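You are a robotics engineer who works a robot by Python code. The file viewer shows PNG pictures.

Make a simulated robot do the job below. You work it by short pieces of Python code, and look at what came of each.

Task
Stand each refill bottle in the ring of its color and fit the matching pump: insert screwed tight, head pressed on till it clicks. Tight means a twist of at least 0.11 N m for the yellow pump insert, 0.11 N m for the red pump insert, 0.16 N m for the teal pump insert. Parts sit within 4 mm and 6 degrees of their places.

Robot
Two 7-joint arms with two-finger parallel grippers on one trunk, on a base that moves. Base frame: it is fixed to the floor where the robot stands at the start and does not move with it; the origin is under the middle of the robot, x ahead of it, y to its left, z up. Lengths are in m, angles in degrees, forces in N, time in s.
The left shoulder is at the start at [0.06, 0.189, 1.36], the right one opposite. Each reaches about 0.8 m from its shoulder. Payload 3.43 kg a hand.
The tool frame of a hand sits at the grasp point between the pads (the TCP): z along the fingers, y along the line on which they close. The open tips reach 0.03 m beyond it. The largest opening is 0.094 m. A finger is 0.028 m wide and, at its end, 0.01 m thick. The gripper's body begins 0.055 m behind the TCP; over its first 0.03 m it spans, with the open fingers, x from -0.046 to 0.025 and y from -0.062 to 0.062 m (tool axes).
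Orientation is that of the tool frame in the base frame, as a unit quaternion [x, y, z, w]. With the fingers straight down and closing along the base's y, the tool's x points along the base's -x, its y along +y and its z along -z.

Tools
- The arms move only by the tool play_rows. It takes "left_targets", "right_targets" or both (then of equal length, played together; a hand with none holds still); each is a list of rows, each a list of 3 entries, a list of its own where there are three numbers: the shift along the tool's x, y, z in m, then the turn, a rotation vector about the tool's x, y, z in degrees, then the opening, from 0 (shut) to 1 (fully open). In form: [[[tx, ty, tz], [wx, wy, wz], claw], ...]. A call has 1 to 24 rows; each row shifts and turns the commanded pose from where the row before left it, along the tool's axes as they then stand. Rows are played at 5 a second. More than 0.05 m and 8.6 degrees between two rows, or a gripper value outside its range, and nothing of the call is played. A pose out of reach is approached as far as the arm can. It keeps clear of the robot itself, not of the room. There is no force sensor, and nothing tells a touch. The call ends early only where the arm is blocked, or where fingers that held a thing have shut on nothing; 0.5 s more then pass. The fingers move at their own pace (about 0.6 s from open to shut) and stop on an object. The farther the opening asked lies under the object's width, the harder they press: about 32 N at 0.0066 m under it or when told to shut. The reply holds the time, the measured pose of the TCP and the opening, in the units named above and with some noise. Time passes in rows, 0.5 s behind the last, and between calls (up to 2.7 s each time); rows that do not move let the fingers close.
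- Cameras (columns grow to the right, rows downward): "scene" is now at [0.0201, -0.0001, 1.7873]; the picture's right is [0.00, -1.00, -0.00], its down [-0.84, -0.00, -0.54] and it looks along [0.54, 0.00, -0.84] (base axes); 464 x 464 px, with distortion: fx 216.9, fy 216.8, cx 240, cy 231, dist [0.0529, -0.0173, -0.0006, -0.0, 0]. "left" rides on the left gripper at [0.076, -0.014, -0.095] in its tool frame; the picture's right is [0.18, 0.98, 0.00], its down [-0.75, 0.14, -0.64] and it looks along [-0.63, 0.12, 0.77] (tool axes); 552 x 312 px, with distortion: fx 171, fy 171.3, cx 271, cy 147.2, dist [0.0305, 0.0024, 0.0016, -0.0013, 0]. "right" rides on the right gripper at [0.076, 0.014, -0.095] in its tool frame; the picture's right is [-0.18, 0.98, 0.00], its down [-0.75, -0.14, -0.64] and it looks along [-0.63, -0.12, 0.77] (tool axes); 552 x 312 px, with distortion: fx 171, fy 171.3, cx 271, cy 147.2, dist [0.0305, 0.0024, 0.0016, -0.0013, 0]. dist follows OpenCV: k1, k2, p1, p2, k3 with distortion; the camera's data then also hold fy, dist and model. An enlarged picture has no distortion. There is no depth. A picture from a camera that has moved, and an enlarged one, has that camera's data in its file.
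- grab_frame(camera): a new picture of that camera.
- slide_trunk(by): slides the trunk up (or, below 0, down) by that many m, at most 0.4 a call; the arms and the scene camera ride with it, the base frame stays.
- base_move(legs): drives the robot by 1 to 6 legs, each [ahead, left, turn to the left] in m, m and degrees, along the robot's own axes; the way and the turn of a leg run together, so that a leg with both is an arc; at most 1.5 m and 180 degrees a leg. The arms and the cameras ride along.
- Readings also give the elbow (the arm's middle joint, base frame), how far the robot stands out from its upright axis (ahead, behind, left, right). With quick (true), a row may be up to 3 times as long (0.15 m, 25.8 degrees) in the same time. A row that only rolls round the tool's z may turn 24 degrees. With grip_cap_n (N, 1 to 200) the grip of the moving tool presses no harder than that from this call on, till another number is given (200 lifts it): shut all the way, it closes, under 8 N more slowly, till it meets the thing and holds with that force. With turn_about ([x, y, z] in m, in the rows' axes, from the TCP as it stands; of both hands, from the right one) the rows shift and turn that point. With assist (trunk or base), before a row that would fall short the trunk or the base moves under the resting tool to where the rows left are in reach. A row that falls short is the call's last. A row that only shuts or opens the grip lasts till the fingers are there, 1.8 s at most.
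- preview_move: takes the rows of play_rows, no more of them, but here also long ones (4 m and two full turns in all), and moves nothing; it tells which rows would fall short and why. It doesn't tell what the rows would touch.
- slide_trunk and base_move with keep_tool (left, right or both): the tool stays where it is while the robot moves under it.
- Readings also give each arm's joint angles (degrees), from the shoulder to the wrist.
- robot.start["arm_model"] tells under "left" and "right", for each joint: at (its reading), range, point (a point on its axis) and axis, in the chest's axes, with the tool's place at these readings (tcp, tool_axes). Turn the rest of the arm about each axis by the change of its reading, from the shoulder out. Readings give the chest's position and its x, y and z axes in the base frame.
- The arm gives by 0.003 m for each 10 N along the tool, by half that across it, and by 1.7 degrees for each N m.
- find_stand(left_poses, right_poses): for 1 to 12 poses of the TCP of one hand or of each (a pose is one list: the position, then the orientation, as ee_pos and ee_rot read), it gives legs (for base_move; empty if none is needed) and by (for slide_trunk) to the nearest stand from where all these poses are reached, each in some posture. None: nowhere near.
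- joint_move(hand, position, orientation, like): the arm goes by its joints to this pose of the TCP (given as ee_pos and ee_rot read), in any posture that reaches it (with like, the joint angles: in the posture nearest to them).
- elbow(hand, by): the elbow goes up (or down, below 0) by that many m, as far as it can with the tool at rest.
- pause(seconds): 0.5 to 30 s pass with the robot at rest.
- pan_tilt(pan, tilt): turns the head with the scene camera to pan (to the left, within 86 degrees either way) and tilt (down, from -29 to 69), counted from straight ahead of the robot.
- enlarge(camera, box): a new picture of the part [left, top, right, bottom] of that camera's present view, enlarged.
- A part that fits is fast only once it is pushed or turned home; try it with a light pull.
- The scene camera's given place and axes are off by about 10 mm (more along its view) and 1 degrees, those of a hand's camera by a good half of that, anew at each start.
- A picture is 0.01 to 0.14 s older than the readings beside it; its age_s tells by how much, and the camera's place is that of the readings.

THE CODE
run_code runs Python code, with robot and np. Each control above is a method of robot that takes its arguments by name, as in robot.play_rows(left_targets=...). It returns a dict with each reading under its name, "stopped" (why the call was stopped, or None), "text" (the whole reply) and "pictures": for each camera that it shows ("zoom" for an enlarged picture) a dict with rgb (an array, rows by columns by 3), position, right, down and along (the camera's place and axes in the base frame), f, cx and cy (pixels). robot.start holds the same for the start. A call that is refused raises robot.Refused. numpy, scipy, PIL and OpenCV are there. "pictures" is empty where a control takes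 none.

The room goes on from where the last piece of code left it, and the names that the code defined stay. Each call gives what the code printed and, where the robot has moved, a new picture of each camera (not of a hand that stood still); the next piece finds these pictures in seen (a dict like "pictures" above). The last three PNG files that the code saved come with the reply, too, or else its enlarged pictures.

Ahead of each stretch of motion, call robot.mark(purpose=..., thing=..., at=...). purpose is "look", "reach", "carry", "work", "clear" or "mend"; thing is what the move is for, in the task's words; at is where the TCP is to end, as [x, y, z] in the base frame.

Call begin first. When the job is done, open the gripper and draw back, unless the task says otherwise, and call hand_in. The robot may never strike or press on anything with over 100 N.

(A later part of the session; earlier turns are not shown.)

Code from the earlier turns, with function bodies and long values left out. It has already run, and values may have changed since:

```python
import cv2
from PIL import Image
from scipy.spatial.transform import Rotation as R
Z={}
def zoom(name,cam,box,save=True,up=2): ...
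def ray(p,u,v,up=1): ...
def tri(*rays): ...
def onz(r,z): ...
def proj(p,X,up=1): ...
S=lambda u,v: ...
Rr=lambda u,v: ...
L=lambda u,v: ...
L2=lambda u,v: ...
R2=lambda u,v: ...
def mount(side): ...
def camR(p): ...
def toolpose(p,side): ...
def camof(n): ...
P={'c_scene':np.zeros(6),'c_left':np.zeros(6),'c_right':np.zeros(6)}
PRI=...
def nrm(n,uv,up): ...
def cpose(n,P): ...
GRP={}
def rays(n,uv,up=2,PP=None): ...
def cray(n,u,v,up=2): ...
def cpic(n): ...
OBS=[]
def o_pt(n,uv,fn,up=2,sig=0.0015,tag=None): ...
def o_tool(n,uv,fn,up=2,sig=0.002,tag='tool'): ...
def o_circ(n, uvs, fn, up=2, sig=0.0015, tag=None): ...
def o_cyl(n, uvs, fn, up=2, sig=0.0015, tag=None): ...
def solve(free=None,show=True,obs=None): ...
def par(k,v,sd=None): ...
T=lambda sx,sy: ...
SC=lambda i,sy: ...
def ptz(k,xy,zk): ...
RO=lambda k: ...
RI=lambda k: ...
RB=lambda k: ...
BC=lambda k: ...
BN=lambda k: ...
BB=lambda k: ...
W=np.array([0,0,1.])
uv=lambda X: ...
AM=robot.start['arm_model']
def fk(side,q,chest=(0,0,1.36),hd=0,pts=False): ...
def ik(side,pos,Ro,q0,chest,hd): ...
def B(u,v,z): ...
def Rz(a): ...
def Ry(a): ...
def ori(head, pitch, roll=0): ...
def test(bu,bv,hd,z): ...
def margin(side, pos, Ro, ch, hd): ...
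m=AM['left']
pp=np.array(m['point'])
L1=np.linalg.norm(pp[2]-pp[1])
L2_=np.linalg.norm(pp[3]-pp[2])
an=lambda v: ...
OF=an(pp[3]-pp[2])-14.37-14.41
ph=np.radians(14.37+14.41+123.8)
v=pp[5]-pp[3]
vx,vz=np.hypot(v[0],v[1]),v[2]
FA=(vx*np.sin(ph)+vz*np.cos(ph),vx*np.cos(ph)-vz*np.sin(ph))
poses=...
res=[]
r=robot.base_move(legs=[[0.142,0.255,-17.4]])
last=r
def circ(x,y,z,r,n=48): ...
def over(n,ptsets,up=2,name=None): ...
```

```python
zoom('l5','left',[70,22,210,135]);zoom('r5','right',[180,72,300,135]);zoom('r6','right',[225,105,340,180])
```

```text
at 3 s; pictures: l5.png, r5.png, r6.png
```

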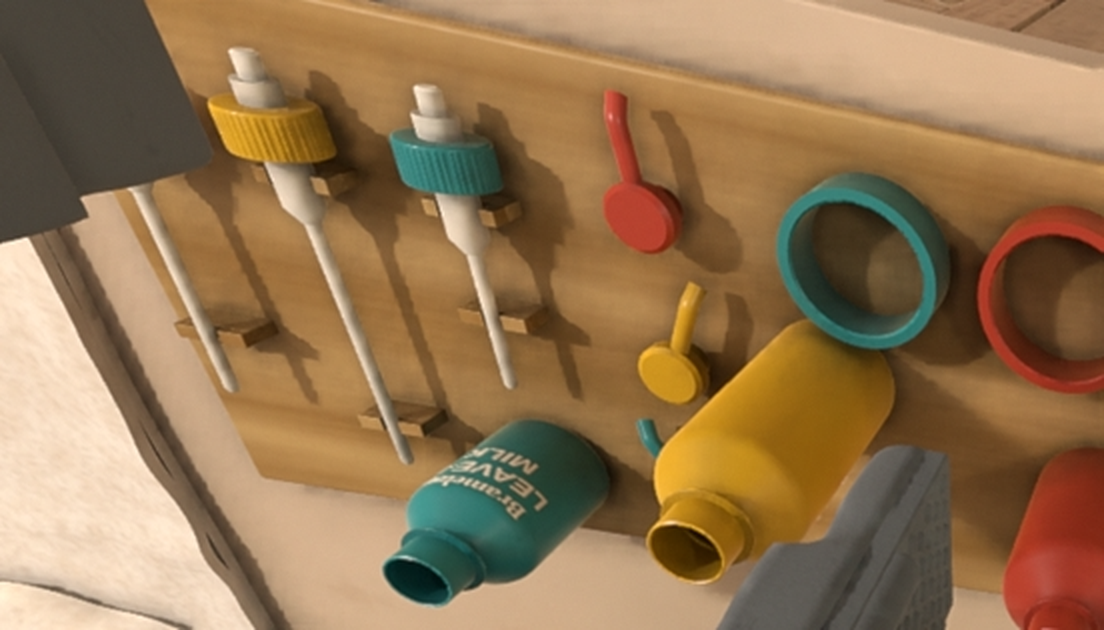

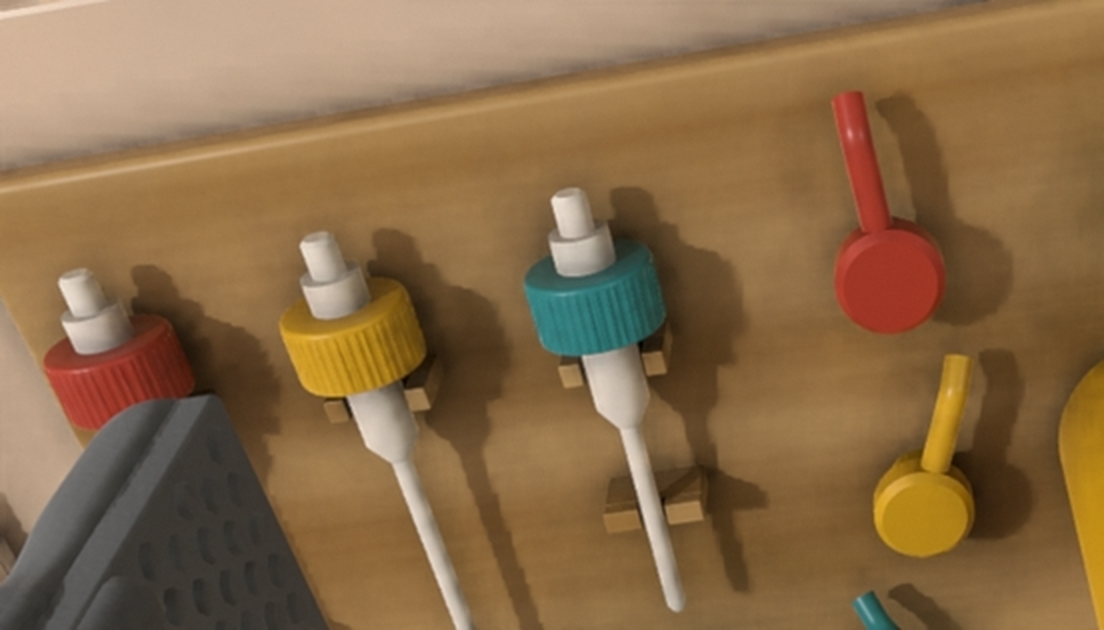

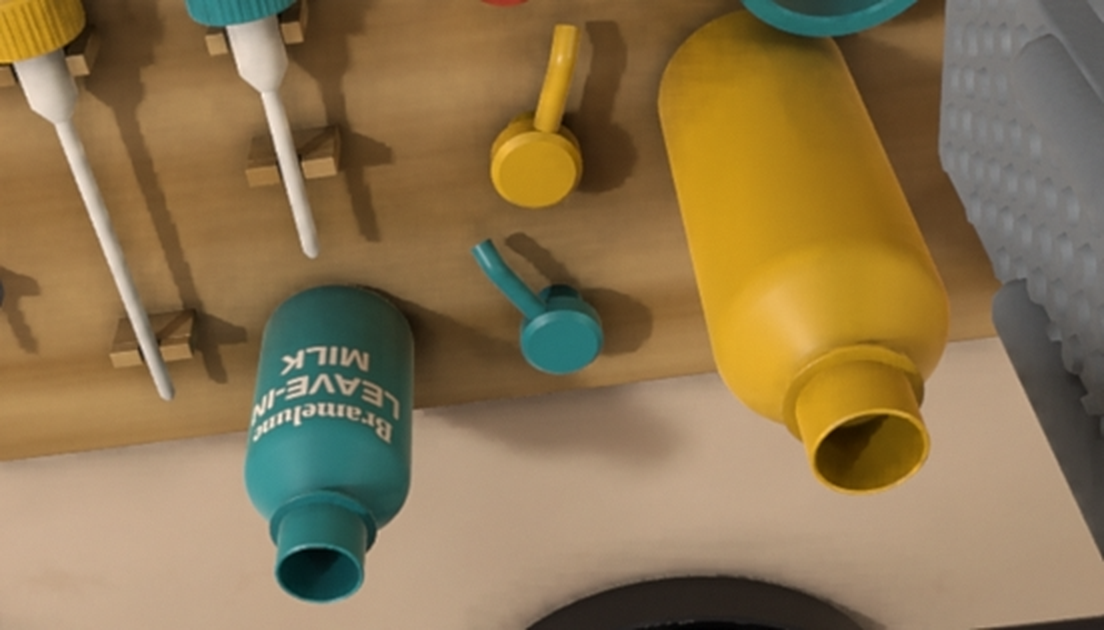

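```python
def grp(g,names,sp=0.0007,sr=0.001):
    par(g,np.zeros(6),np.r_[np.ones(3)*sp,np.ones(3)*sr])
    for n in names: GRP[n]=g
grp('e_l0',['l1','l2'],np.array([.002,.002,.001]),np.array([.0015,.0015,.003]));grp('e_r0',['r1','r2','r3'],np.array([.002,.002,.001]),np.array([.0015,.0015,.003]))
grp('e_l1',['l4','l5']);grp('e_r1',['r4','r5','r6'])
PT=lambda k,zk:(lambda P:np.r_[P[k],P[zk]])
o_circ('l4',[(235,118),(342,230),(411,160),(305,52)],RO('gT'),tag='gT');o_circ('l4',[(250,120),(340,216),(396,158),(305,68)],RI('gT'),tag='gTi')
o_circ('l4',[(455,175),(560,279),(644,195),(542,88)],RO('gR'),tag='gR');o_circ('l4',[(470,176),(560,266),(629,194),(542,104)],RI('gR'),tag='gRi')
o_circ('l4',[(684,228),(769,314),(856,228),(770,143)],RO('gY'),tag='gY');o_circ('l4',[(699,228),(769,301),(841,228),(770,158)],RI('gY'),tag='gYi')
o_circ('l4',[(325,37)],RB('gT'));o_circ('l4',[(550,72)],RB('gR'));o_circ('l4',[(770,125)],RB('gY'))
o_circ('l4',[(92,445),(181,462),(122,418),(150,488)],BN('bY'),tag='bYn');o_circ('l4',[(506,561),(575,566),(537,537),(543,589)],BN('bR'),tag='bRn')
o_cyl('l4',[(520,380),(487,475),(647,410),(632,510)],BC('bR'),tag='bR');o_circ('l4',[(580,338)],BB('bR'))
o_cyl('l4',[(235,217),(125,322),(353,310),(283,408)],BC('bY'),tag='bY')
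o_pt('l4',(797,546),PT('trFL','zt'),sig=.003);o_pt('l4',(913,99),PT('trNL','zt'),sig=.004)
o_circ('r4',[(746,305),(835,383),(1051,185),(960,104)],RO('gY'),tag='gY');o_circ('r4',[(766,298),(838,362),(1030,192),(955,127)],RI('gY'),tag='gYi')
o_circ('r4',[(682,255),(575,160),(530,433)],RO('gR'),tag='gR');o_circ('r4',[(665,260),(572,181)],RI('gR'),tag='gRi')
o_circ('r4',[(62,375),(165,474),(210,236)],RO('gT'),tag='gT');o_circ('r4',[(79,373),(166,456),(208,256)],RI('gT'),tag='gTi')
o_circ('r4',[(185,201)],RB('gT'));o_circ('r4',[(533,128)],RB('gR'));o_circ('r4',[(902,76)],RB('gY'))
o_circ('s5',[(88,625),(273,620),(183,538),(178,705)],RO('gY'),tag='gY');o_circ('s5',[(317,627),(511,627),(414,537),(414,716)],RO('gR'),tag='gR');o_circ('s5',[(555,628),(727,631),(640,551),(642,709)],RO('gT'),tag='gT')
o_circ('s5',[(185,731)],RB('gY'));o_circ('s5',[(414,742)],RB('gR'));o_circ('s5',[(638,736)],RB('gT'))
o_circ('s5',[(686,314),(761,315),(723,283),(723,346)],BN('bY'),tag='bYn');o_circ('s5',[(400,246),(366,217),(366,276)],BN('bR'),tag='bRn')
o_pt('s5',(48,781),PT('trNL','zt'),sig=.003)
o_circ('l5',[(383,570),(451,590),(402,556),(432,605)],BN('bT'),tag='bTn')
o_circ('r6',[(275,575),(364,572),(321,544),(319,603)],BN('bT'),tag='bTn');o_circ('r6',[(810,461),(929,441),(882,409),(857,494)],BN('bY'),tag='bYn')
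o_cyl('r6',[(263,340),(246,455),(414,345),(411,465)],BC('bT'),tag='bT');o_circ('r6',[(338,285)],BB('bT'));o_cyl('r6',[(662,130),(712,350),(845,60),(938,280)],BC('bY'),tag='bY')
for k,ob in {'stemR':[('r5',76,274)],'stemY':[('r5',316,238),('l5',242,50)],'stemT':[('r5',568,193),('l5',427,87)],'tubeR':[('l5',231,386)],'tubeY':[('l5',407,459),('r6',167,395)],'tubeT':[('l5',510,384),('r5',676,605)]}.items():
    for n,u,v in ob: o_pt(n,(u,v),PT(k,'zi'),tag=k,sig=0.002)
for k,ob in {'hR':[('r5',889,283),('l4',83,88),('s5',879,643)],'hY':[('r5',922,518),('l4',116,259)],'hT':[('r6',561,345),('s5',854,335)]}.items():
    for n,u,v in ob: o_pt(n,(u,v),PT(k,'zh'),tag=k,sig=0.002)
PRI.pop('bR')
solve()
```

```text
c_scene [ 0.016   0.0039  0.0197 -0.0105  0.001  -0.004 ] +- [1.7 2.5 1.9 3.5 2.3 2.2]
c_left [ 0.002  -0.0035 -0.0103 -0.0112  0.0029  0.0007] +- [0.3 0.6 1.1 3.1 2.  1.7]
c_right [ 0.0008  0.002   0.011  -0.0003  0.0118 -0.0057] +- [0.2 0.6 1.  3.3 1.8 1.5]
tip [0.0134 0.0472 0.03  ] +- [0.2 0.3 0.5]
scr [ 0.0234  0.0215  0.0391 -0.0626] +- [0.6 0.2 0.4 0.9]
plc [ 0.0233  0.0462 -0.0728] +- [0.8 0.6 0.9]
zt [0.9227] +- [1.8]
zi [0.9393] +- [1.8]
stemR [ 0.4256 -0.2115] +- [1.2 1.2]
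stemY [ 0.4443 -0.1553] +- [1.1 1. ]
stemT [ 0.4616 -0.098 ] +- [1.1 0.9]
tubeR [ 0.5605 -0.256 ] +- [1.6 1.6]
tubeY [ 0.6002 -0.2044] +- [1.5 1.3]
tubeT [ 0.5722 -0.1332] +- [1.4 1.1]
trFR [ 0.6063 -0.2988] +- [2.6 2.3]
trNR [ 0.4018 -0.2346] +- [1.7 1.8]
trNL [0.5552 0.258 ] +- [1.7 1.7]
trFL [0.7621 0.1941] +- [2.3 1.8]
zh [0.9425] +- [1.9]
hY [ 0.5751 -0.0613] +- [1.3 0.9]
hR [ 0.5132 -0.0412] +- [1.1 0.9]
hT [ 0.6371 -0.0803] +- [1.6 1.1]
zr [0.9468] +- [1.7]
gT [0.5407 0.0395 0.0312 0.0262] +- [0.9 0.7 0.2 0.2]
gR [0.5655 0.1187 0.0352 0.0301] +- [1.  0.7 0.2 0.3]
gY [0.5912 0.1996 0.0332 0.028 ] +- [1.  0.8 0.2 0.2]
bY [0.5896 0.0022 0.0268 1.075  0.0125] +- [1.  0.7 0.2 1.5 0.2]
bT [ 0.6171 -0.1506  0.0249  1.0253  0.0123] +- [1.2 0.9 0.3 1.7 0.3]
bR [0.6648 0.1068 0.0288 1.0492 0.0124] +- [1.2 0.8 0.3 1.7 0.3]
e_l0 [-0.0005 -0.0014  0.0001  0.0003 -0.0002  0.0006] +- [0.9 1.  0.7 1.3 1.4 1.9]
e_r0 [-0.      0.001   0.0009  0.0004 -0.0002  0.0004] +- [1.1 1.1 0.9 1.3 1.4 1.8]
e_l1 [ 0.0001 -0.0003  0.0001 -0.0002 -0.     -0.0001] +- [0.6 0.6 0.6 0.9 0.9 1. ]
e_r1 [-0.0002  0.0003 -0.0007 -0.0001  0.0004  0.0001] +- [0.6 0.6 0.6 0.9 1.  0.9]
rms 0.4672881044439538
at 3 s; pictures: none, as the robot has not moved
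```

```python
from scipy.spatial.transform import Slerp
CMD={}; CLAW={'left':1.0,'right':1.0}
def meas(side):
    p=robot.grab_frame(camera=side)['pictures'][side]; return toolpose(p,side)
for s_ in ('left','right'): CMD[s_]=meas(s_)
def uvz(X): return np.r_[uv(X),round(float(X[2]),4)]
def traj(side,wps,sm=2.0):
    # wps: (pos,R,claw,speed m/row[,deg/row]); returns list of poses, one per row
    p0,R0=CMD[side]; c0=CLAW[side]; ts=[0];ps=[p0];Rs=[R0];cs=[c0]
    for w in wps:
        p=ps[-1] if w[0] is None else np.array(w[0],float); Ro=Rs[-1] if w[1] is None else w[1]; c=cs[-1] if w[2] is None else w[2]
        wv=w[4] if len(w)>4 else 8.2
        d=max(np.linalg.norm(p-ps[-1])/w[3],np.degrees(R.from_matrix(Rs[-1].T@Ro).magnitude())/wv,0.3)
        ts.append(ts[-1]+d);ps.append(p);Rs.append(Ro);cs.append(c)
    ts=np.array(ts);ps=np.array(ps);sl=Slerp(ts,R.from_matrix(Rs)); Tt=ts[-1]+sm; n=int(np.ceil(Tt-1e-6)); out=[]
    for i in range(1,n+1):
        t=Tt*i/n; tt=np.clip(np.linspace(t-sm,t,21),0,ts[-1])
        out.append((np.array([np.interp(tt,ts,ps[:,k]).mean() for k in range(3)]),sl(tt).mean().as_matrix(),float(np.clip(np.interp(tt,ts,cs).mean(),0,1))))
    return out
def torows(side,poses):
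    p0,R0=CMD[side]; rows=[]
    for p,Ro,c in poses:
        rows.append([[round(float(x),6) for x in R0.T@(p-p0)],[round(float(x),4) for x in R.from_matrix(R0.T@Ro).as_rotvec(degrees=True)],round(c,4)]); p0,R0=p,Ro
    return rows
def report(r,sides):
    for s_ in sides:
        p,Ro=meas(s_); e=(p-CMD[s_][0]); er=R.from_matrix(Ro@CMD[s_][1].T).as_rotvec(degrees=True)
        print(s_,'t',r['time_s'],'cmd',uvz(CMD[s_][0]),'cam-cmd mm',(uvz(e)*1000).round(1),'read-cmd',(uvz(np.array(r[s_+'_ee_pos'])-CMD[s_][0])*1000).round(1),'rot',uvz(er).round(2),'gap',r[s_+'_finger_gap'],'q',r[s_+'_joint angles'])
def play(left=None,right=None,preview=False,quiet=False,**kw):
    global last
    d={k:list(v) for k,v in (('left',left),('right',right)) if v}; n=max(len(v) for v in d.values())
    for k in d: d[k]+= [d[k][-1]]*(n-len(d[k]))
    if preview:
        st=int(np.ceil(n/24)); a={k+'_targets':torows(k,v[::-1][::st][::-1]) for k,v in d.items()}; r=robot.preview_move(**a); print(r['text']); return r
    for i in range(0,n,24):
        a={k+'_targets':torows(k,v[i:i+24]) for k,v in d.items()}
        r=robot.play_rows(**a,**kw); last=r
        for k,v in d.items():
            e=v[i:i+24][-1]; CMD[k]=(e[0],e[1]); CLAW[k]=e[2]
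        if r['stopped']:
            print('STOPPED',r['stopped']); print(r['text']); report(r,d); raise RuntimeError('stopped')
    if not quiet: report(r,d)
    return r
def claw(side,c,n=1): return [(CMD[side][0],CMD[side][1],c)]*n
G=lambda w:w/0.094
def xyz(k,z): return np.r_[P[k][:2],z]
OL=ori(-25,90)
tgt=xyz('bY',P['bY'][3]+0.018)
tl=traj('left',[(tgt+W*0.06,OL,G(.05),.04),(tgt+W*0.035,None,None,.025)])
print(len(tl)); play(left=tl,preview=True)
robot.mark(purpose='reach',thing='yellow refill bottle',at=tgt.tolist())
r=play(left=tl); print(r['text'])
```

```text
9
every row is in reach
left t 6.3 cmd [0.5619 0.1785 1.128 ] cam-cmd mm [ 2.2  3.  -1.4] read-cmd [2.7 3.3 0.1] rot [ 0.07 -0.22 -0.24] gap 0.0491 q [-35.3, 59.1, 7.4, 74.5, -0.3, 38.8, 9.6]
time_s: 6.3
left_ee_pos: [0.5931, 0.0045, 1.1281]
left_ee_rot: [0.363, 0.932, 0.0, 0.002]
left_finger_gap: 0.0491
left_joint angles: [-35.3, 59.1, 7.4, 74.5, -0.3, 38.8, 9.6]
left_elbow: [0.4703, 0.1619, 1.5219]
right_ee_pos: [0.4263, -0.0132, 1.2042]
right_ee_rot: [0.146, 0.989, 0.001, -0.001]
right_finger_gap: 0.0939
right_joint angles: [-6.3, 11.2, 28.0, 128.2, 0.1, 12.5, 6.2]
right_elbow: [0.3325, 0.0021, 1.6658]
left joints allow a turn about the tool's z of: [180.0, -160.0]
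trunk travel left (down, up): [-0.982, 0.008]
robot x, y, heading: [0.1756, 0.2316, -16.9]
stands out: [0.519, 0.244, 0.279, 0.265]
chest position: [0.1762, 0.2288, 1.4106]
chest axes: [[0.9574, -0.2888, -0.0016], [0.2888, 0.9574, 0.0009], [0.0013, -0.0013, 1.0]]
head pan, tilt: [0.2, 57.0]
at 6 s; pictures: scene, left
```

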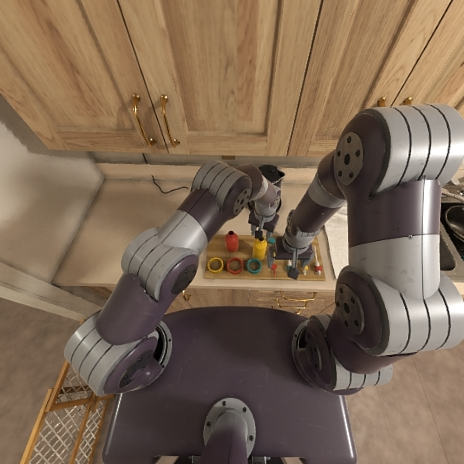

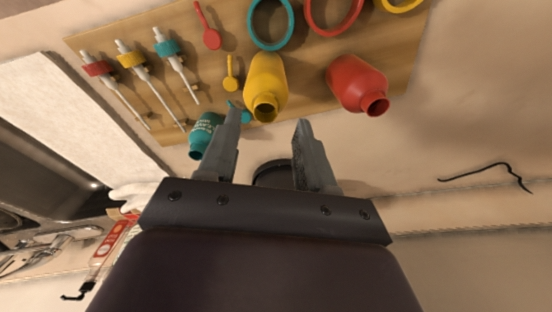

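```python
print(Z['r4']['position'],robot.grab_frame(camera='right')['pictures']['right']['position'])
zoom('l6','left',[215,45,325,135]);zoom('l7','left',[235,0,430,125]);zoom('r7','right',[225,70,430,180])
print(Z['l6']['age_s'])
```

```text
[0.3556 0.02   1.3006] [0.3581 0.0208 1.2985]
0.04
at 6 s; pictures: l6.png, l7.png, r7.png
```

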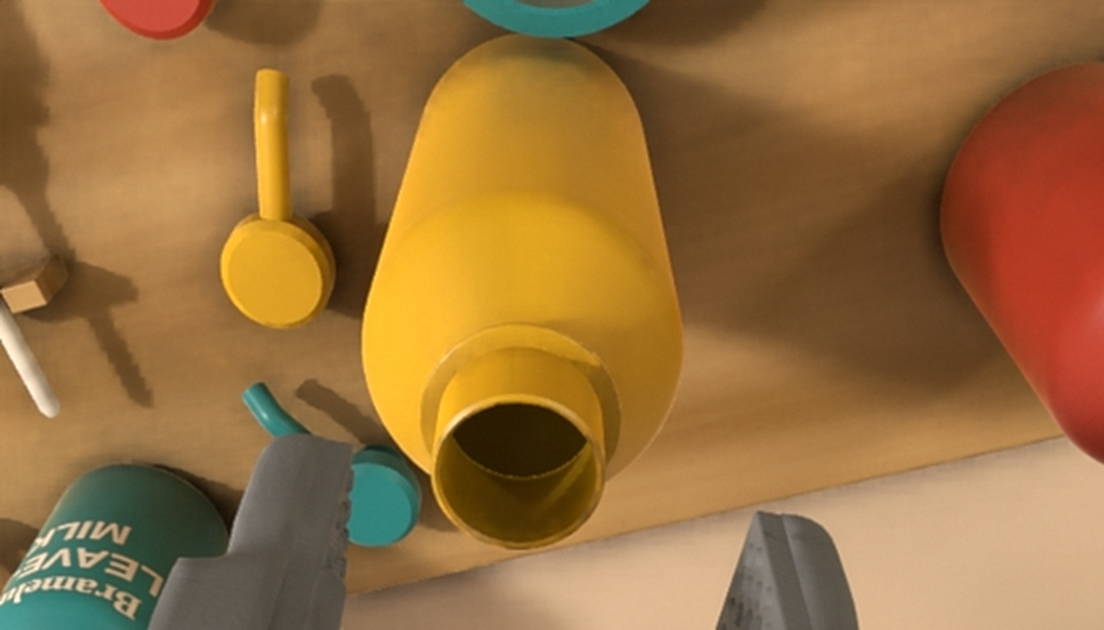

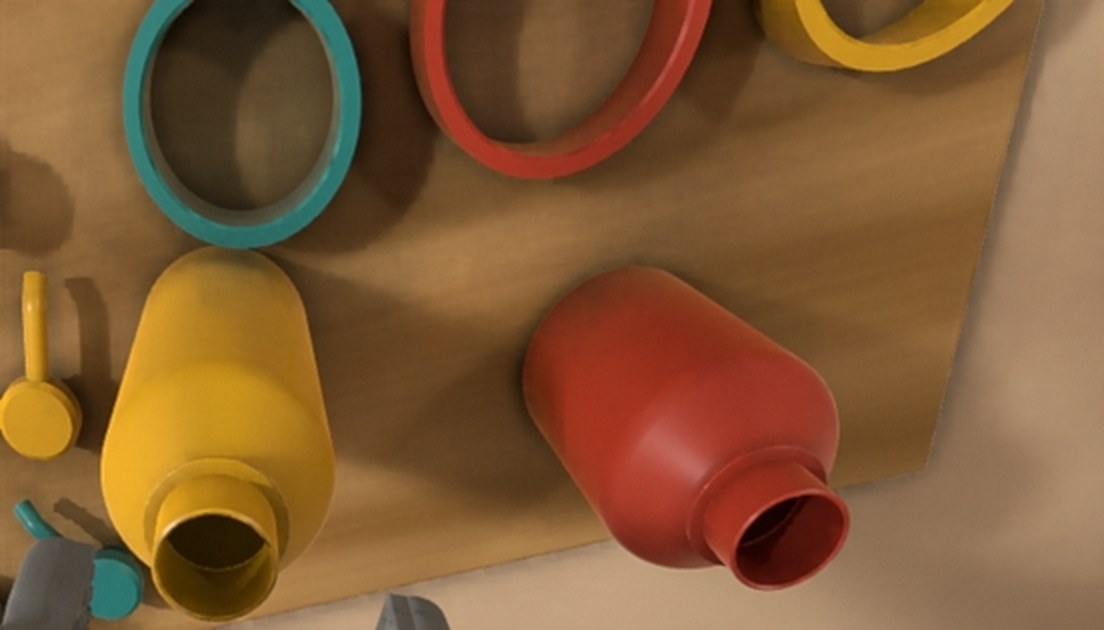

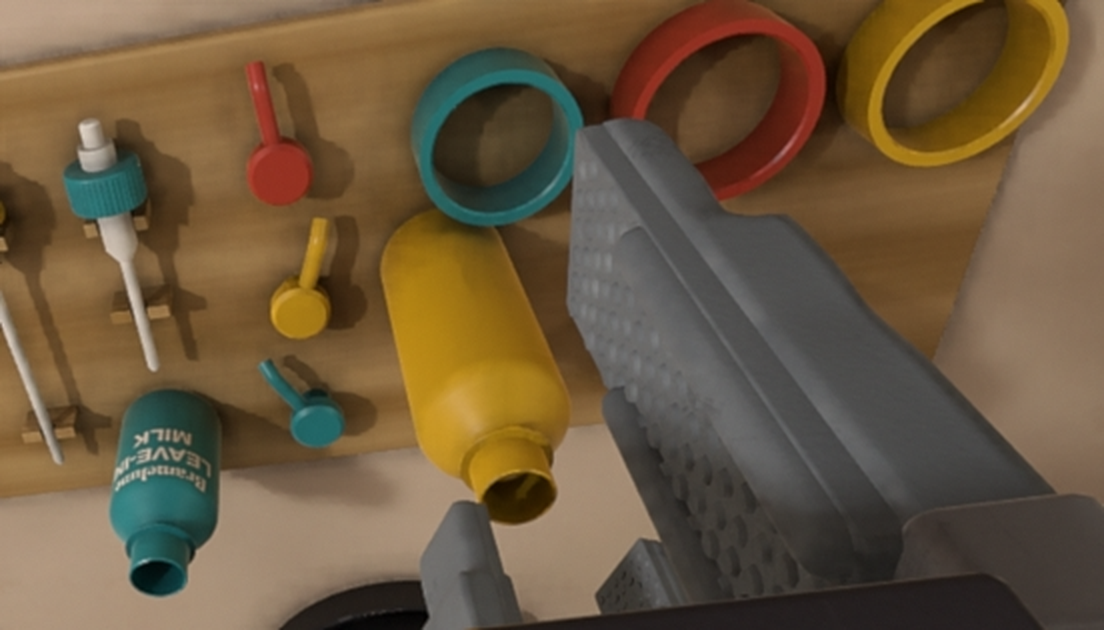

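```python
grp('e_l2',['l6','l7'],.0005,.0008);grp('e_r2',['r7'],.0005,.0008)
for g in ('e_l1','e_r1'): PRI[g]=(np.zeros(6),np.r_[np.ones(3)*.0015,np.ones(3)*.0015])
o_circ('l6',[(431,470),(605,473),(518,395),(523,549)],BN('bY'),tag='bYn');o_cyl('l6',[(420,125),(372,290),(640,125),(678,290)],BC('bY'),tag='bY')
o_pt('l6',(273,273),PT('hY','zh'),tag='hY')
o_circ('l7',[(123,100),(362,97),(243,249)],RO('gT'),tag='gT');o_circ('l7',[(141,100),(342,97),(243,226)],RI('gT'),tag='gTi')
o_circ('l7',[(535,179),(423,30),(700,40)],RO('gR'),tag='gR');o_circ('l7',[(880,72),(985,27)],RO('gY'),tag='gY')
o_circ('l7',[(732,562),(850,518),(818,490),(768,590)],BN('bR'),tag='bRn');o_cyl('l7',[(545,432),(595,512),(700,292),(790,354)],BC('bR'),tag='bR')
o_pt('l7',(927,469),PT('trFL','zt'),sig=.003)
o_circ('r7',[(129,579),(187,577),(159,559),(158,597)],BN('bT'),tag='bTn');o_circ('r7',[(557,490),(528,471),(512,524)],BN('bY'),tag='bYn')
o_circ('r7',[(419,160),(488,225),(516,70)],RO('gT'),tag='gT');o_circ('r7',[(868,112),(927,166),(1069,38)],RO('gY'),tag='gY');o_circ('r7',[(827,82)],RO('gR'),tag='gR')
for k,p_ in {'hR':(279,175),'hY':(300,314),'hT':(317,428)}.items(): o_pt('r7',p_,PT(k,'zh'),tag=k,sig=.002)
for k,p_ in {'stemT':(90,122),'tubeT':(153,367),'tubeY':(59,460)}.items(): o_pt('r7',p_,PT(k,'zi'),tag=k,sig=.002)
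par('fl',[0.015,0.0155]); o_circ('l6',[(421,420),(621,420),(521,323)],lambda P:(P['bY'][0],P['bY'][1],P['bY'][3]-P['fl'][0],P['fl'][1]),tag='fl')
solve()
```

```text
c_scene [ 0.0157  0.0034  0.02   -0.0112  0.0016 -0.0033] +- [1.5 1.9 2.  2.4 2.  2.2]
c_left [ 0.0019 -0.0034 -0.0104 -0.0099  0.0036  0.0007] +- [0.3 0.5 1.1 2.1 1.8 1.6]
c_right [ 0.0008  0.0021  0.011  -0.0004  0.0117 -0.0062] +- [0.2 0.5 1.  2.3 1.7 1.5]
tip [0.0134 0.0472 0.03  ] +- [0.2 0.3 0.5]
scr [ 0.0233  0.0215  0.0392 -0.0626] +- [0.6 0.2 0.4 0.9]
plc [ 0.0232  0.0463 -0.0728] +- [0.7 0.6 0.9]
zt [0.9212] +- [1.5]
zi [0.938] +- [1.6]
stemR [ 0.4258 -0.2121] +- [1.  1.1]
stemY [ 0.4446 -0.1558] +- [0.9 0.9]
stemT [ 0.462  -0.0981] +- [0.9 0.8]
tubeR [ 0.5609 -0.2567] +- [1.4 1.5]
tubeY [ 0.6006 -0.205 ] +- [1.2 1.1]
tubeT [ 0.5726 -0.1339] +- [1.1 0.9]
trFR [ 0.6069 -0.2997] +- [2.5 2.2]
trNR [ 0.402  -0.2353] +- [1.6 1.6]
trNL [0.5558 0.2582] +- [1.6 1.6]
trFL [0.7639 0.1935] +- [1.8 1.4]
zh [0.9411] +- [1.6]
hY [ 0.5753 -0.0613] +- [0.9 0.7]
hR [ 0.5134 -0.0415] +- [0.9 0.7]
hT [ 0.6376 -0.0808] +- [1.3 0.9]
zr [0.9454] +- [1.4]
gT [0.5412 0.0392 0.0312 0.0262] +- [0.7 0.5 0.2 0.2]
gR [0.5661 0.1185 0.0353 0.0302] +- [0.8 0.6 0.2 0.3]
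gY [0.5919 0.1996 0.0332 0.028 ] +- [0.8 0.8 0.2 0.2]
bY [0.5902 0.0019 0.0269 1.0739 0.0124] +- [0.7 0.5 0.2 1.2 0.1]
bT [ 0.6178 -0.1512  0.0249  1.0241  0.0123] +- [0.9 0.8 0.3 1.4 0.2]
bR [0.6655 0.1066 0.0289 1.0481 0.0124] +- [0.9 0.6 0.2 1.3 0.2]
e_l0 [-0.0001 -0.0015 -0.0003  0.0003 -0.0001 -0.0001] +- [0.9 1.  0.7 1.3 1.4 1.8]
e_r0 [-0.0002  0.0008  0.0004  0.0002  0.0002 -0.0004] +- [1.  1.  0.8 1.3 1.4 1.8]
e_l1 [ 0.0008 -0.0006 -0.0003  0.0001 -0.0002 -0.0005] +- [0.8 0.8 0.8 1.3 1.3 1.3]
e_r1 [ 0.0001  0.0002 -0.0016 -0.0002  0.0004 -0.0006] +- [0.7 0.6 0.6 1.2 1.4 1.2]
e_l2 [-0.0003 -0.0001  0.0002 -0.      0.0002  0.0001] +- [0.5 0.4 0.5 0.8 0.8 0.8]
e_r2 [ 0.0001  0.0001 -0.0001 -0.0001 -0.0001  0.0003] +- [0.4 0.4 0.4 0.7 0.8 0.8]
fl [0.0171 0.0154] +- [0.8 0.2]
rms 0.475878118239939
at 6 s; pictures: none, as the robot has not moved
```

```python
def sync(*sides):
    for s_ in sides: CMD[s_]=meas(s_)
sync('left','right')
tgt=xyz('bY',P['bY'][3]+0.017)
tl=traj('left',[(tgt+W*0.02,OL,G(.044),.02),(tgt,OL,G(.04),.015)],sm=1.5)
tl+= [(tgt,OL,0.0)]
r=play(left=tl,grip_cap_n=22)
zoom('l8','left',[205,50,345,190]);zoom('r8','right',[285,105,365,180])
```

```text
left t 8.2 cmd [0.5626 0.1784 1.0909] cam-cmd mm [-1.1  0.8 -0.3] read-cmd [-1.1  0.5  1.4] rot [0.04 0.33 0.18] gap 0.0246 q [-35.6, 64.2, 8.1, 71.0, 0.3, 36.8, 9.8]
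at 8 s; pictures: scene, left, l8.png, r8.png
```

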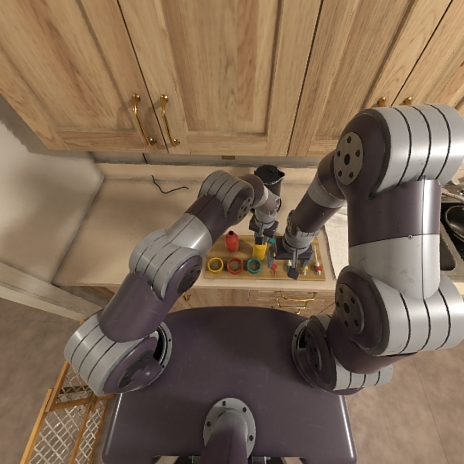

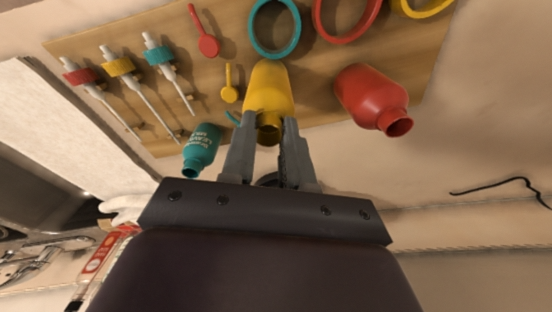

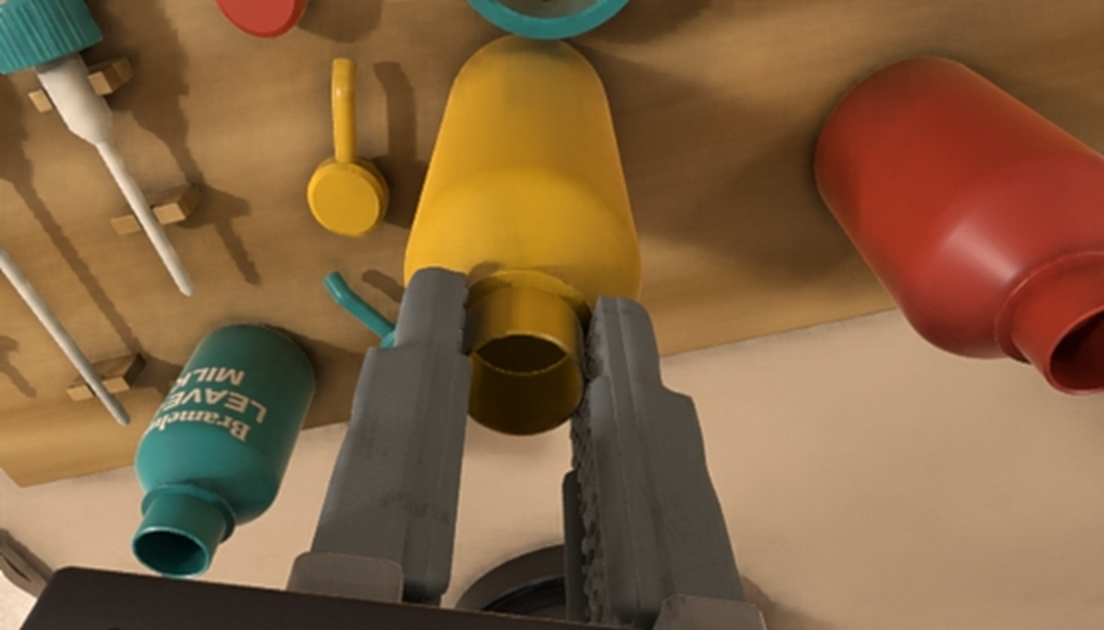

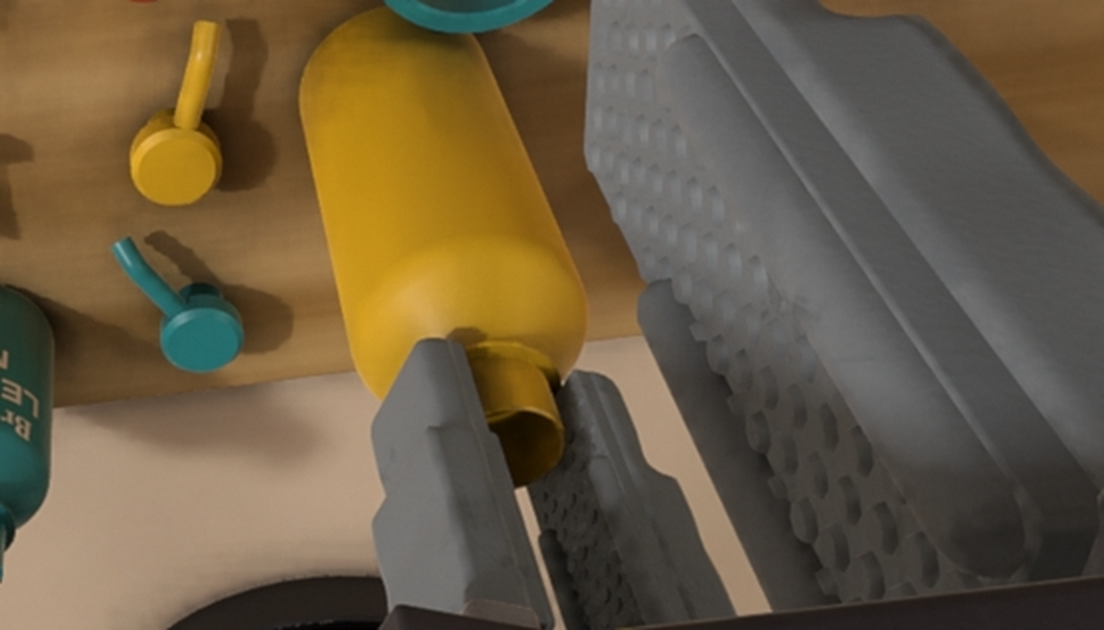

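```python
zg=CMD['left'][0][2]
tl=traj('left',[(CMD['left'][0]+W*0.045,None,0,.018),(B(.512,.28,zg+.047),None,0,.028),(xyz('gY',zg+.045),None,0,.024),(xyz('gY',zg+.033),None,0,.01)],sm=2.5)
OR=ori(5,90); tgtT=xyz('bT',P['bT'][3]+0.017)
tr=traj('right',[(CMD['right'][0]+B(0.01,-.03,0),None,None,.008),(tgtT+W*0.065,OR,G(.048),.035),(tgtT+W*0.035,None,None,.02)])
print(len(tl),len(tr)); play(left=tl,right=tr,preview=True)
robot.mark(purpose='carry',thing='yellow refill bottle',at=xyz('gY',zg).tolist())
r=play(left=tl,right=tr)
zoom('l9','left',[230,45,310,110]);zoom('r9','right',[225,45,345,140]);zoom('s9','scene',[185,215,263,293])
```

```text
14 15
every row is in reach
left t 12.4 cmd [0.505  0.3676 1.1239] cam-cmd mm [-1.  -1.3  3.7] read-cmd [-1.5 -0.1  4.6] rot [0.01 0.37 0.09] gap 0.0243 q [-15.9, 37.9, 22.0, 104.4, 0.3, 16.0, -9.9]
right t 12.4 cmd [0.6347 0.0406 1.0761] cam-cmd mm [-1.6  2.8  1.2] read-cmd [-0.5  3.7  2.1] rot [-0.18 -0.16  0.12] gap 0.0481 q [5.6, 59.8, 15.9, 72.5, -0.2, 31.6, -9.9]
at 12 s; pictures: scene, right, left, l9.png, r9.png, s9.png
```

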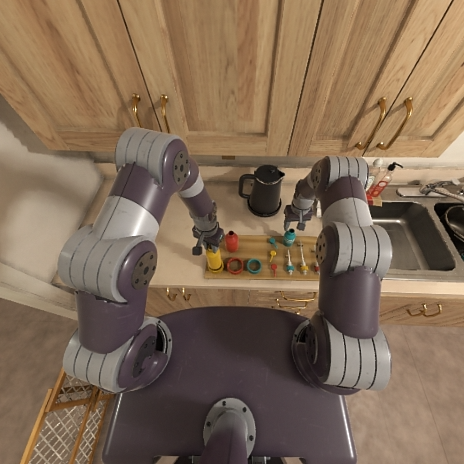

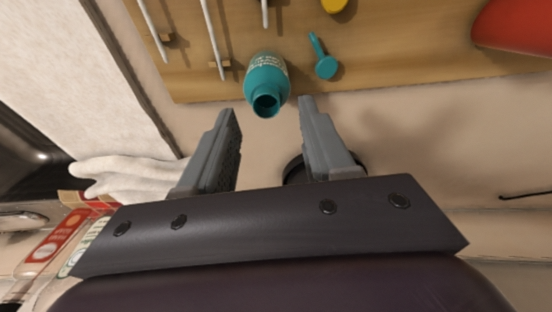

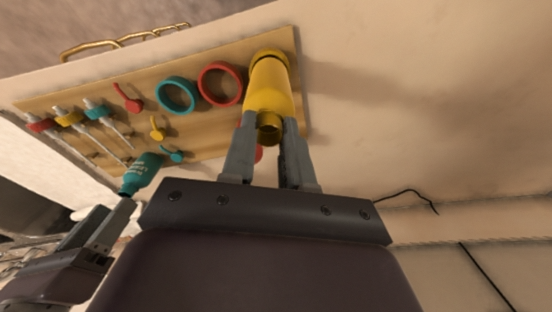

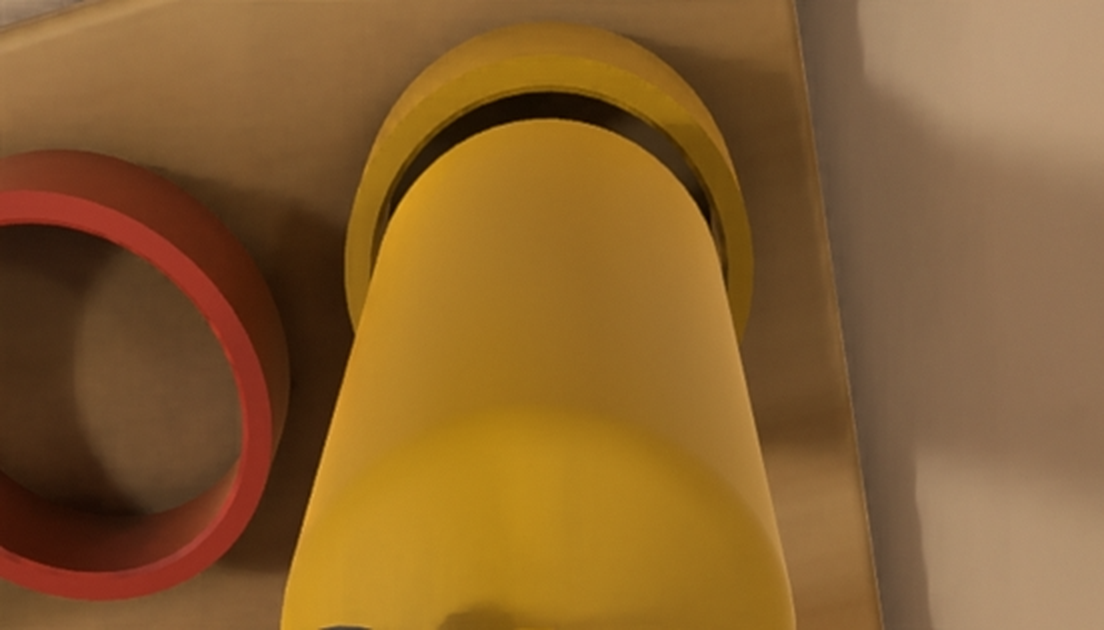

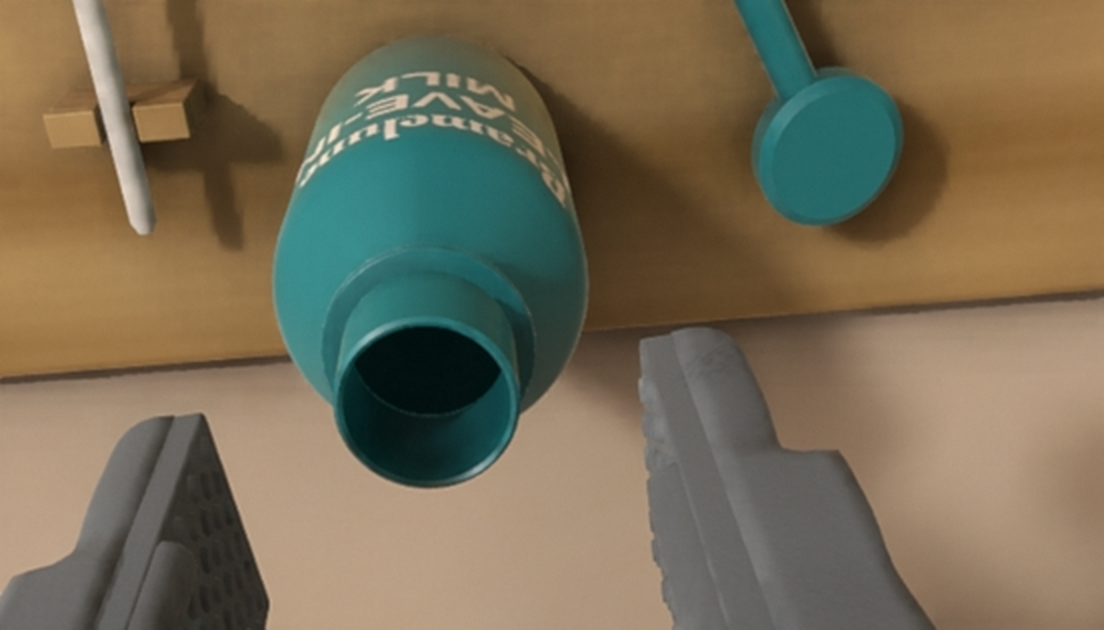

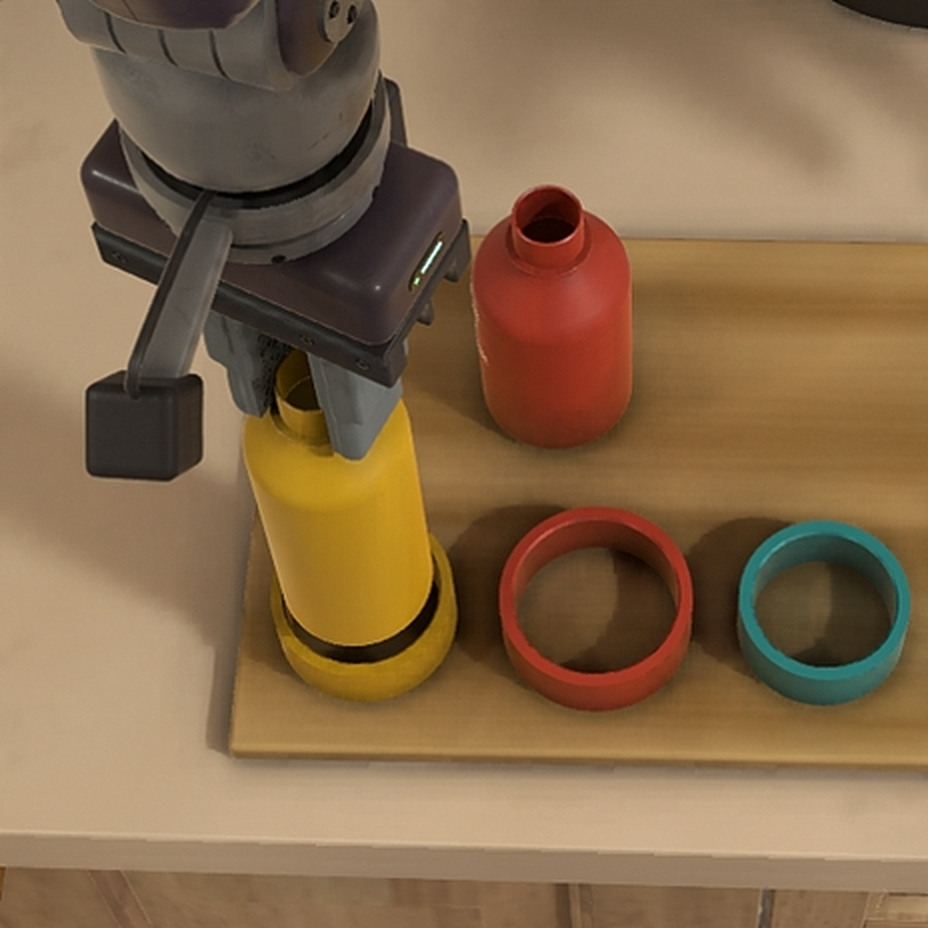

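```python
print(last['text'])
grp('e_l3',['l9'],.0005,.0008);grp('e_r3',['r9'],.0005,.0008)
o_circ('l9',[(345,275),(754,265),(548,54)],RO('gY'),tag='gY');o_circ('l9',[(548,86),(371,265),(729,265)],RI('gY'),tag='gYi');o_circ('l9',[(548,21)],RB('gY'))
o_circ('l9',[(273,420),(100,601),(25,190)],RO('gR'),tag='gR')
o_circ('r9',[(333,403),(520,402),(425,317),(430,488)],BN('bT'),tag='bTn');o_cyl('r9',[(320,115),(280,235),(550,115),(583,235)],BC('bT'),tag='bT')
o_pt('r9',(829,153),PT('hT','zh'),tag='hT');o_pt('r9',(143,228),PT('tubeY','zi'),tag='tubeY',sig=.003)
o_circ('s9',[(499,594),(693,596),(596,506),(596,685)],RO('gR'),tag='gR');o_circ('s9',[(738,600),(911,600),(824,520),(826,679)],RO('gT'),tag='gT');o_circ('s9',[(457,592),(270,595)],RO('gY'),tag='gY');o_circ('s9',[(368,701)],RB('gY'))
o_circ('s9',[(513,215),(584,215),(548,185),(549,245)],BN('bR'),tag='bRn')
solve(show=['c_left','c_right','zt','zr','zi','zh','gY','gR','gT','bT','bR','e_l3','e_r3'])
def fit(obsfn,x0,pri=None):
    n0=len(OBS); par('_x',x0); PRI.pop('_x',None)
    if pri is not None: PRI['_x']=(np.array(x0,float),np.array(pri,float))
    obsfn(); ob=OBS[n0:]; del OBS[n0:]; solve(free=['_x'],obs=ob); PRI.pop('_x',None); return P.pop('_x')
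zb=P['zt'][0]+meas('left')[0][2]-(zg-0.0003)+0.002
X=lambda P:P['_x']
def ob():
    o_circ('l9',[(548,118),(450,150),(650,150),(400,203),(700,208)],X)
    o_circ('s9',[(356,645),(433,575),(300,622),(412,622)],X)
x=fit(ob,[*P['gY'][:2],zb,0.0265],[.01,.01,.001,.0003]); print('offset',uv(x[:2]-P['gY'][:2]),'tcp-ring',uv(meas('left')[0][:2]-P['gY'][:2]))
```

```text
time_s: 12.4
left_ee_pos: [0.5904, 0.2, 1.1285]
left_ee_rot: [0.361, 0.933, 0.0, -0.004]
left_finger_gap: 0.0243
left_joint angles: [-15.9, 37.9, 22.0, 104.4, 0.3, 16.0, -9.9]
left_elbow: [0.4979, 0.2583, 1.5836]
right_ee_pos: [0.6184, -0.1475, 1.0782]
right_ee_rot: [0.107, 0.994, -0.001, 0.0]
right_finger_gap: 0.0481
right_joint angles: [5.6, 59.8, 15.9, 72.5, -0.2, 31.6, -9.9]
right_elbow: [0.4528, -0.0814, 1.4975]
left joints allow a turn about the tool's z of: [160.0, -180.0]
right joints allow a turn about the tool's z of: [180.0, -160.0]
trunk travel left (down, up): [-0.982, 0.008]
robot x, y, heading: [0.1756, 0.2316, -16.9]
stands out: [0.58, 0.244, 0.269, 0.285]
chest position: [0.1787, 0.2297, 1.4099]
chest axes: [[0.9574, -0.2888, -0.0023], [0.2888, 0.9574, 0.0005], [0.0021, -0.0011, 1.0]]
head pan, tilt: [0.2, 57.0]
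c_left [ 0.002  -0.0035 -0.0105 -0.0101  0.0034  0.0009] +- [0.2 0.5 1.1 2.  1.6 1.4]
c_right [ 0.0008  0.0019  0.0109 -0.0017  0.0122 -0.0059] +- [0.2 0.5 1.  2.  1.5 1.3]
zt [0.9225] +- [1.3]
zi [0.9388] +- [1.4]
zh [0.9426] +- [1.4]
zr [0.9467] +- [1.2]
gT [0.5412 0.0393 0.0311 0.0261] +- [0.6 0.5 0.2 0.2]
gR [0.5661 0.1182 0.0352 0.0301] +- [0.6 0.5 0.2 0.3]
gY [0.5917 0.1992 0.0331 0.0283] +- [0.7 0.6 0.2 0.2]
bT [ 0.6176 -0.1507  0.0249  1.0251  0.0124] +- [0.7 0.5 0.2 1.3 0.1]
bR [0.6652 0.1064 0.0288 1.0489 0.0124] +- [0.8 0.5 0.2 1.3 0.2]
e_l3 [-0.0001  0.0003 -0.0002  0.0003  0.0001 -0.0001] +- [0.4 0.4 0.5 0.8 0.8 0.8]
e_r3 [-0.0001 -0.0002 -0.0001  0.0001  0.     -0.0001] +- [0.4 0.4 0.5 0.8 0.8 0.8]
rms 0.4889189951614482
_x [0.5907 0.1998 0.9615 0.0266] +- [0.4 0.3 1.  0.3]
rms 0.23814821599457656
offset [-0.0011  0.0003] tcp-ring [-0.0009 -0.0008]
at 12 s; pictures: none, as the robot has not moved
```

```python
sync('left','right')
p0=CMD['left'][0]; dxy=np.r_[P['gY'][:2]-x[:2],0]
tl=traj('left',[(p0+dxy-W*0.007,None,0,.007),(np.r_[(p0+dxy)[:2],zg-0.0005],None,0,.007)],sm=1.5)
tgtT=xyz('bT',P['bT'][3]+0.017)
tr=traj('right',[(tgtT+W*0.02,OR,G(.044),.015),(tgtT,OR,G(.04),.012)],sm=1.5)
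tr+=[(tgtT,OR,0.0)]*4
r=play(left=tl,right=tr,grip_cap_n=22)
zoom('l10','left',[215,45,325,150]);zoom('s10','scene',[185,215,263,293])
```

```text
left t 14.3 cmd [0.5052 0.3661 1.0904] cam-cmd mm [-0.7  1.3  0.9] read-cmd [-0.1  1.3  1.3] rot [ 0.12 -0.05 -0.01] gap 0.0243 q [-15.9, 43.7, 23.5, 100.5, 0.1, 12.7, -9.7]
right t 14.3 cmd [0.6344 0.041  1.0421] cam-cmd mm [ 0.6 -0.3  1.3] read-cmd [0.9 0.4 1.4] rot [0.05 0.24 0.2 ] gap 0.0235 q [5.9, 65.8, 15.5, 67.7, 0.0, 31.2, -10.4]
at 14 s; pictures: scene, right, left, l10.png, s10.png
```

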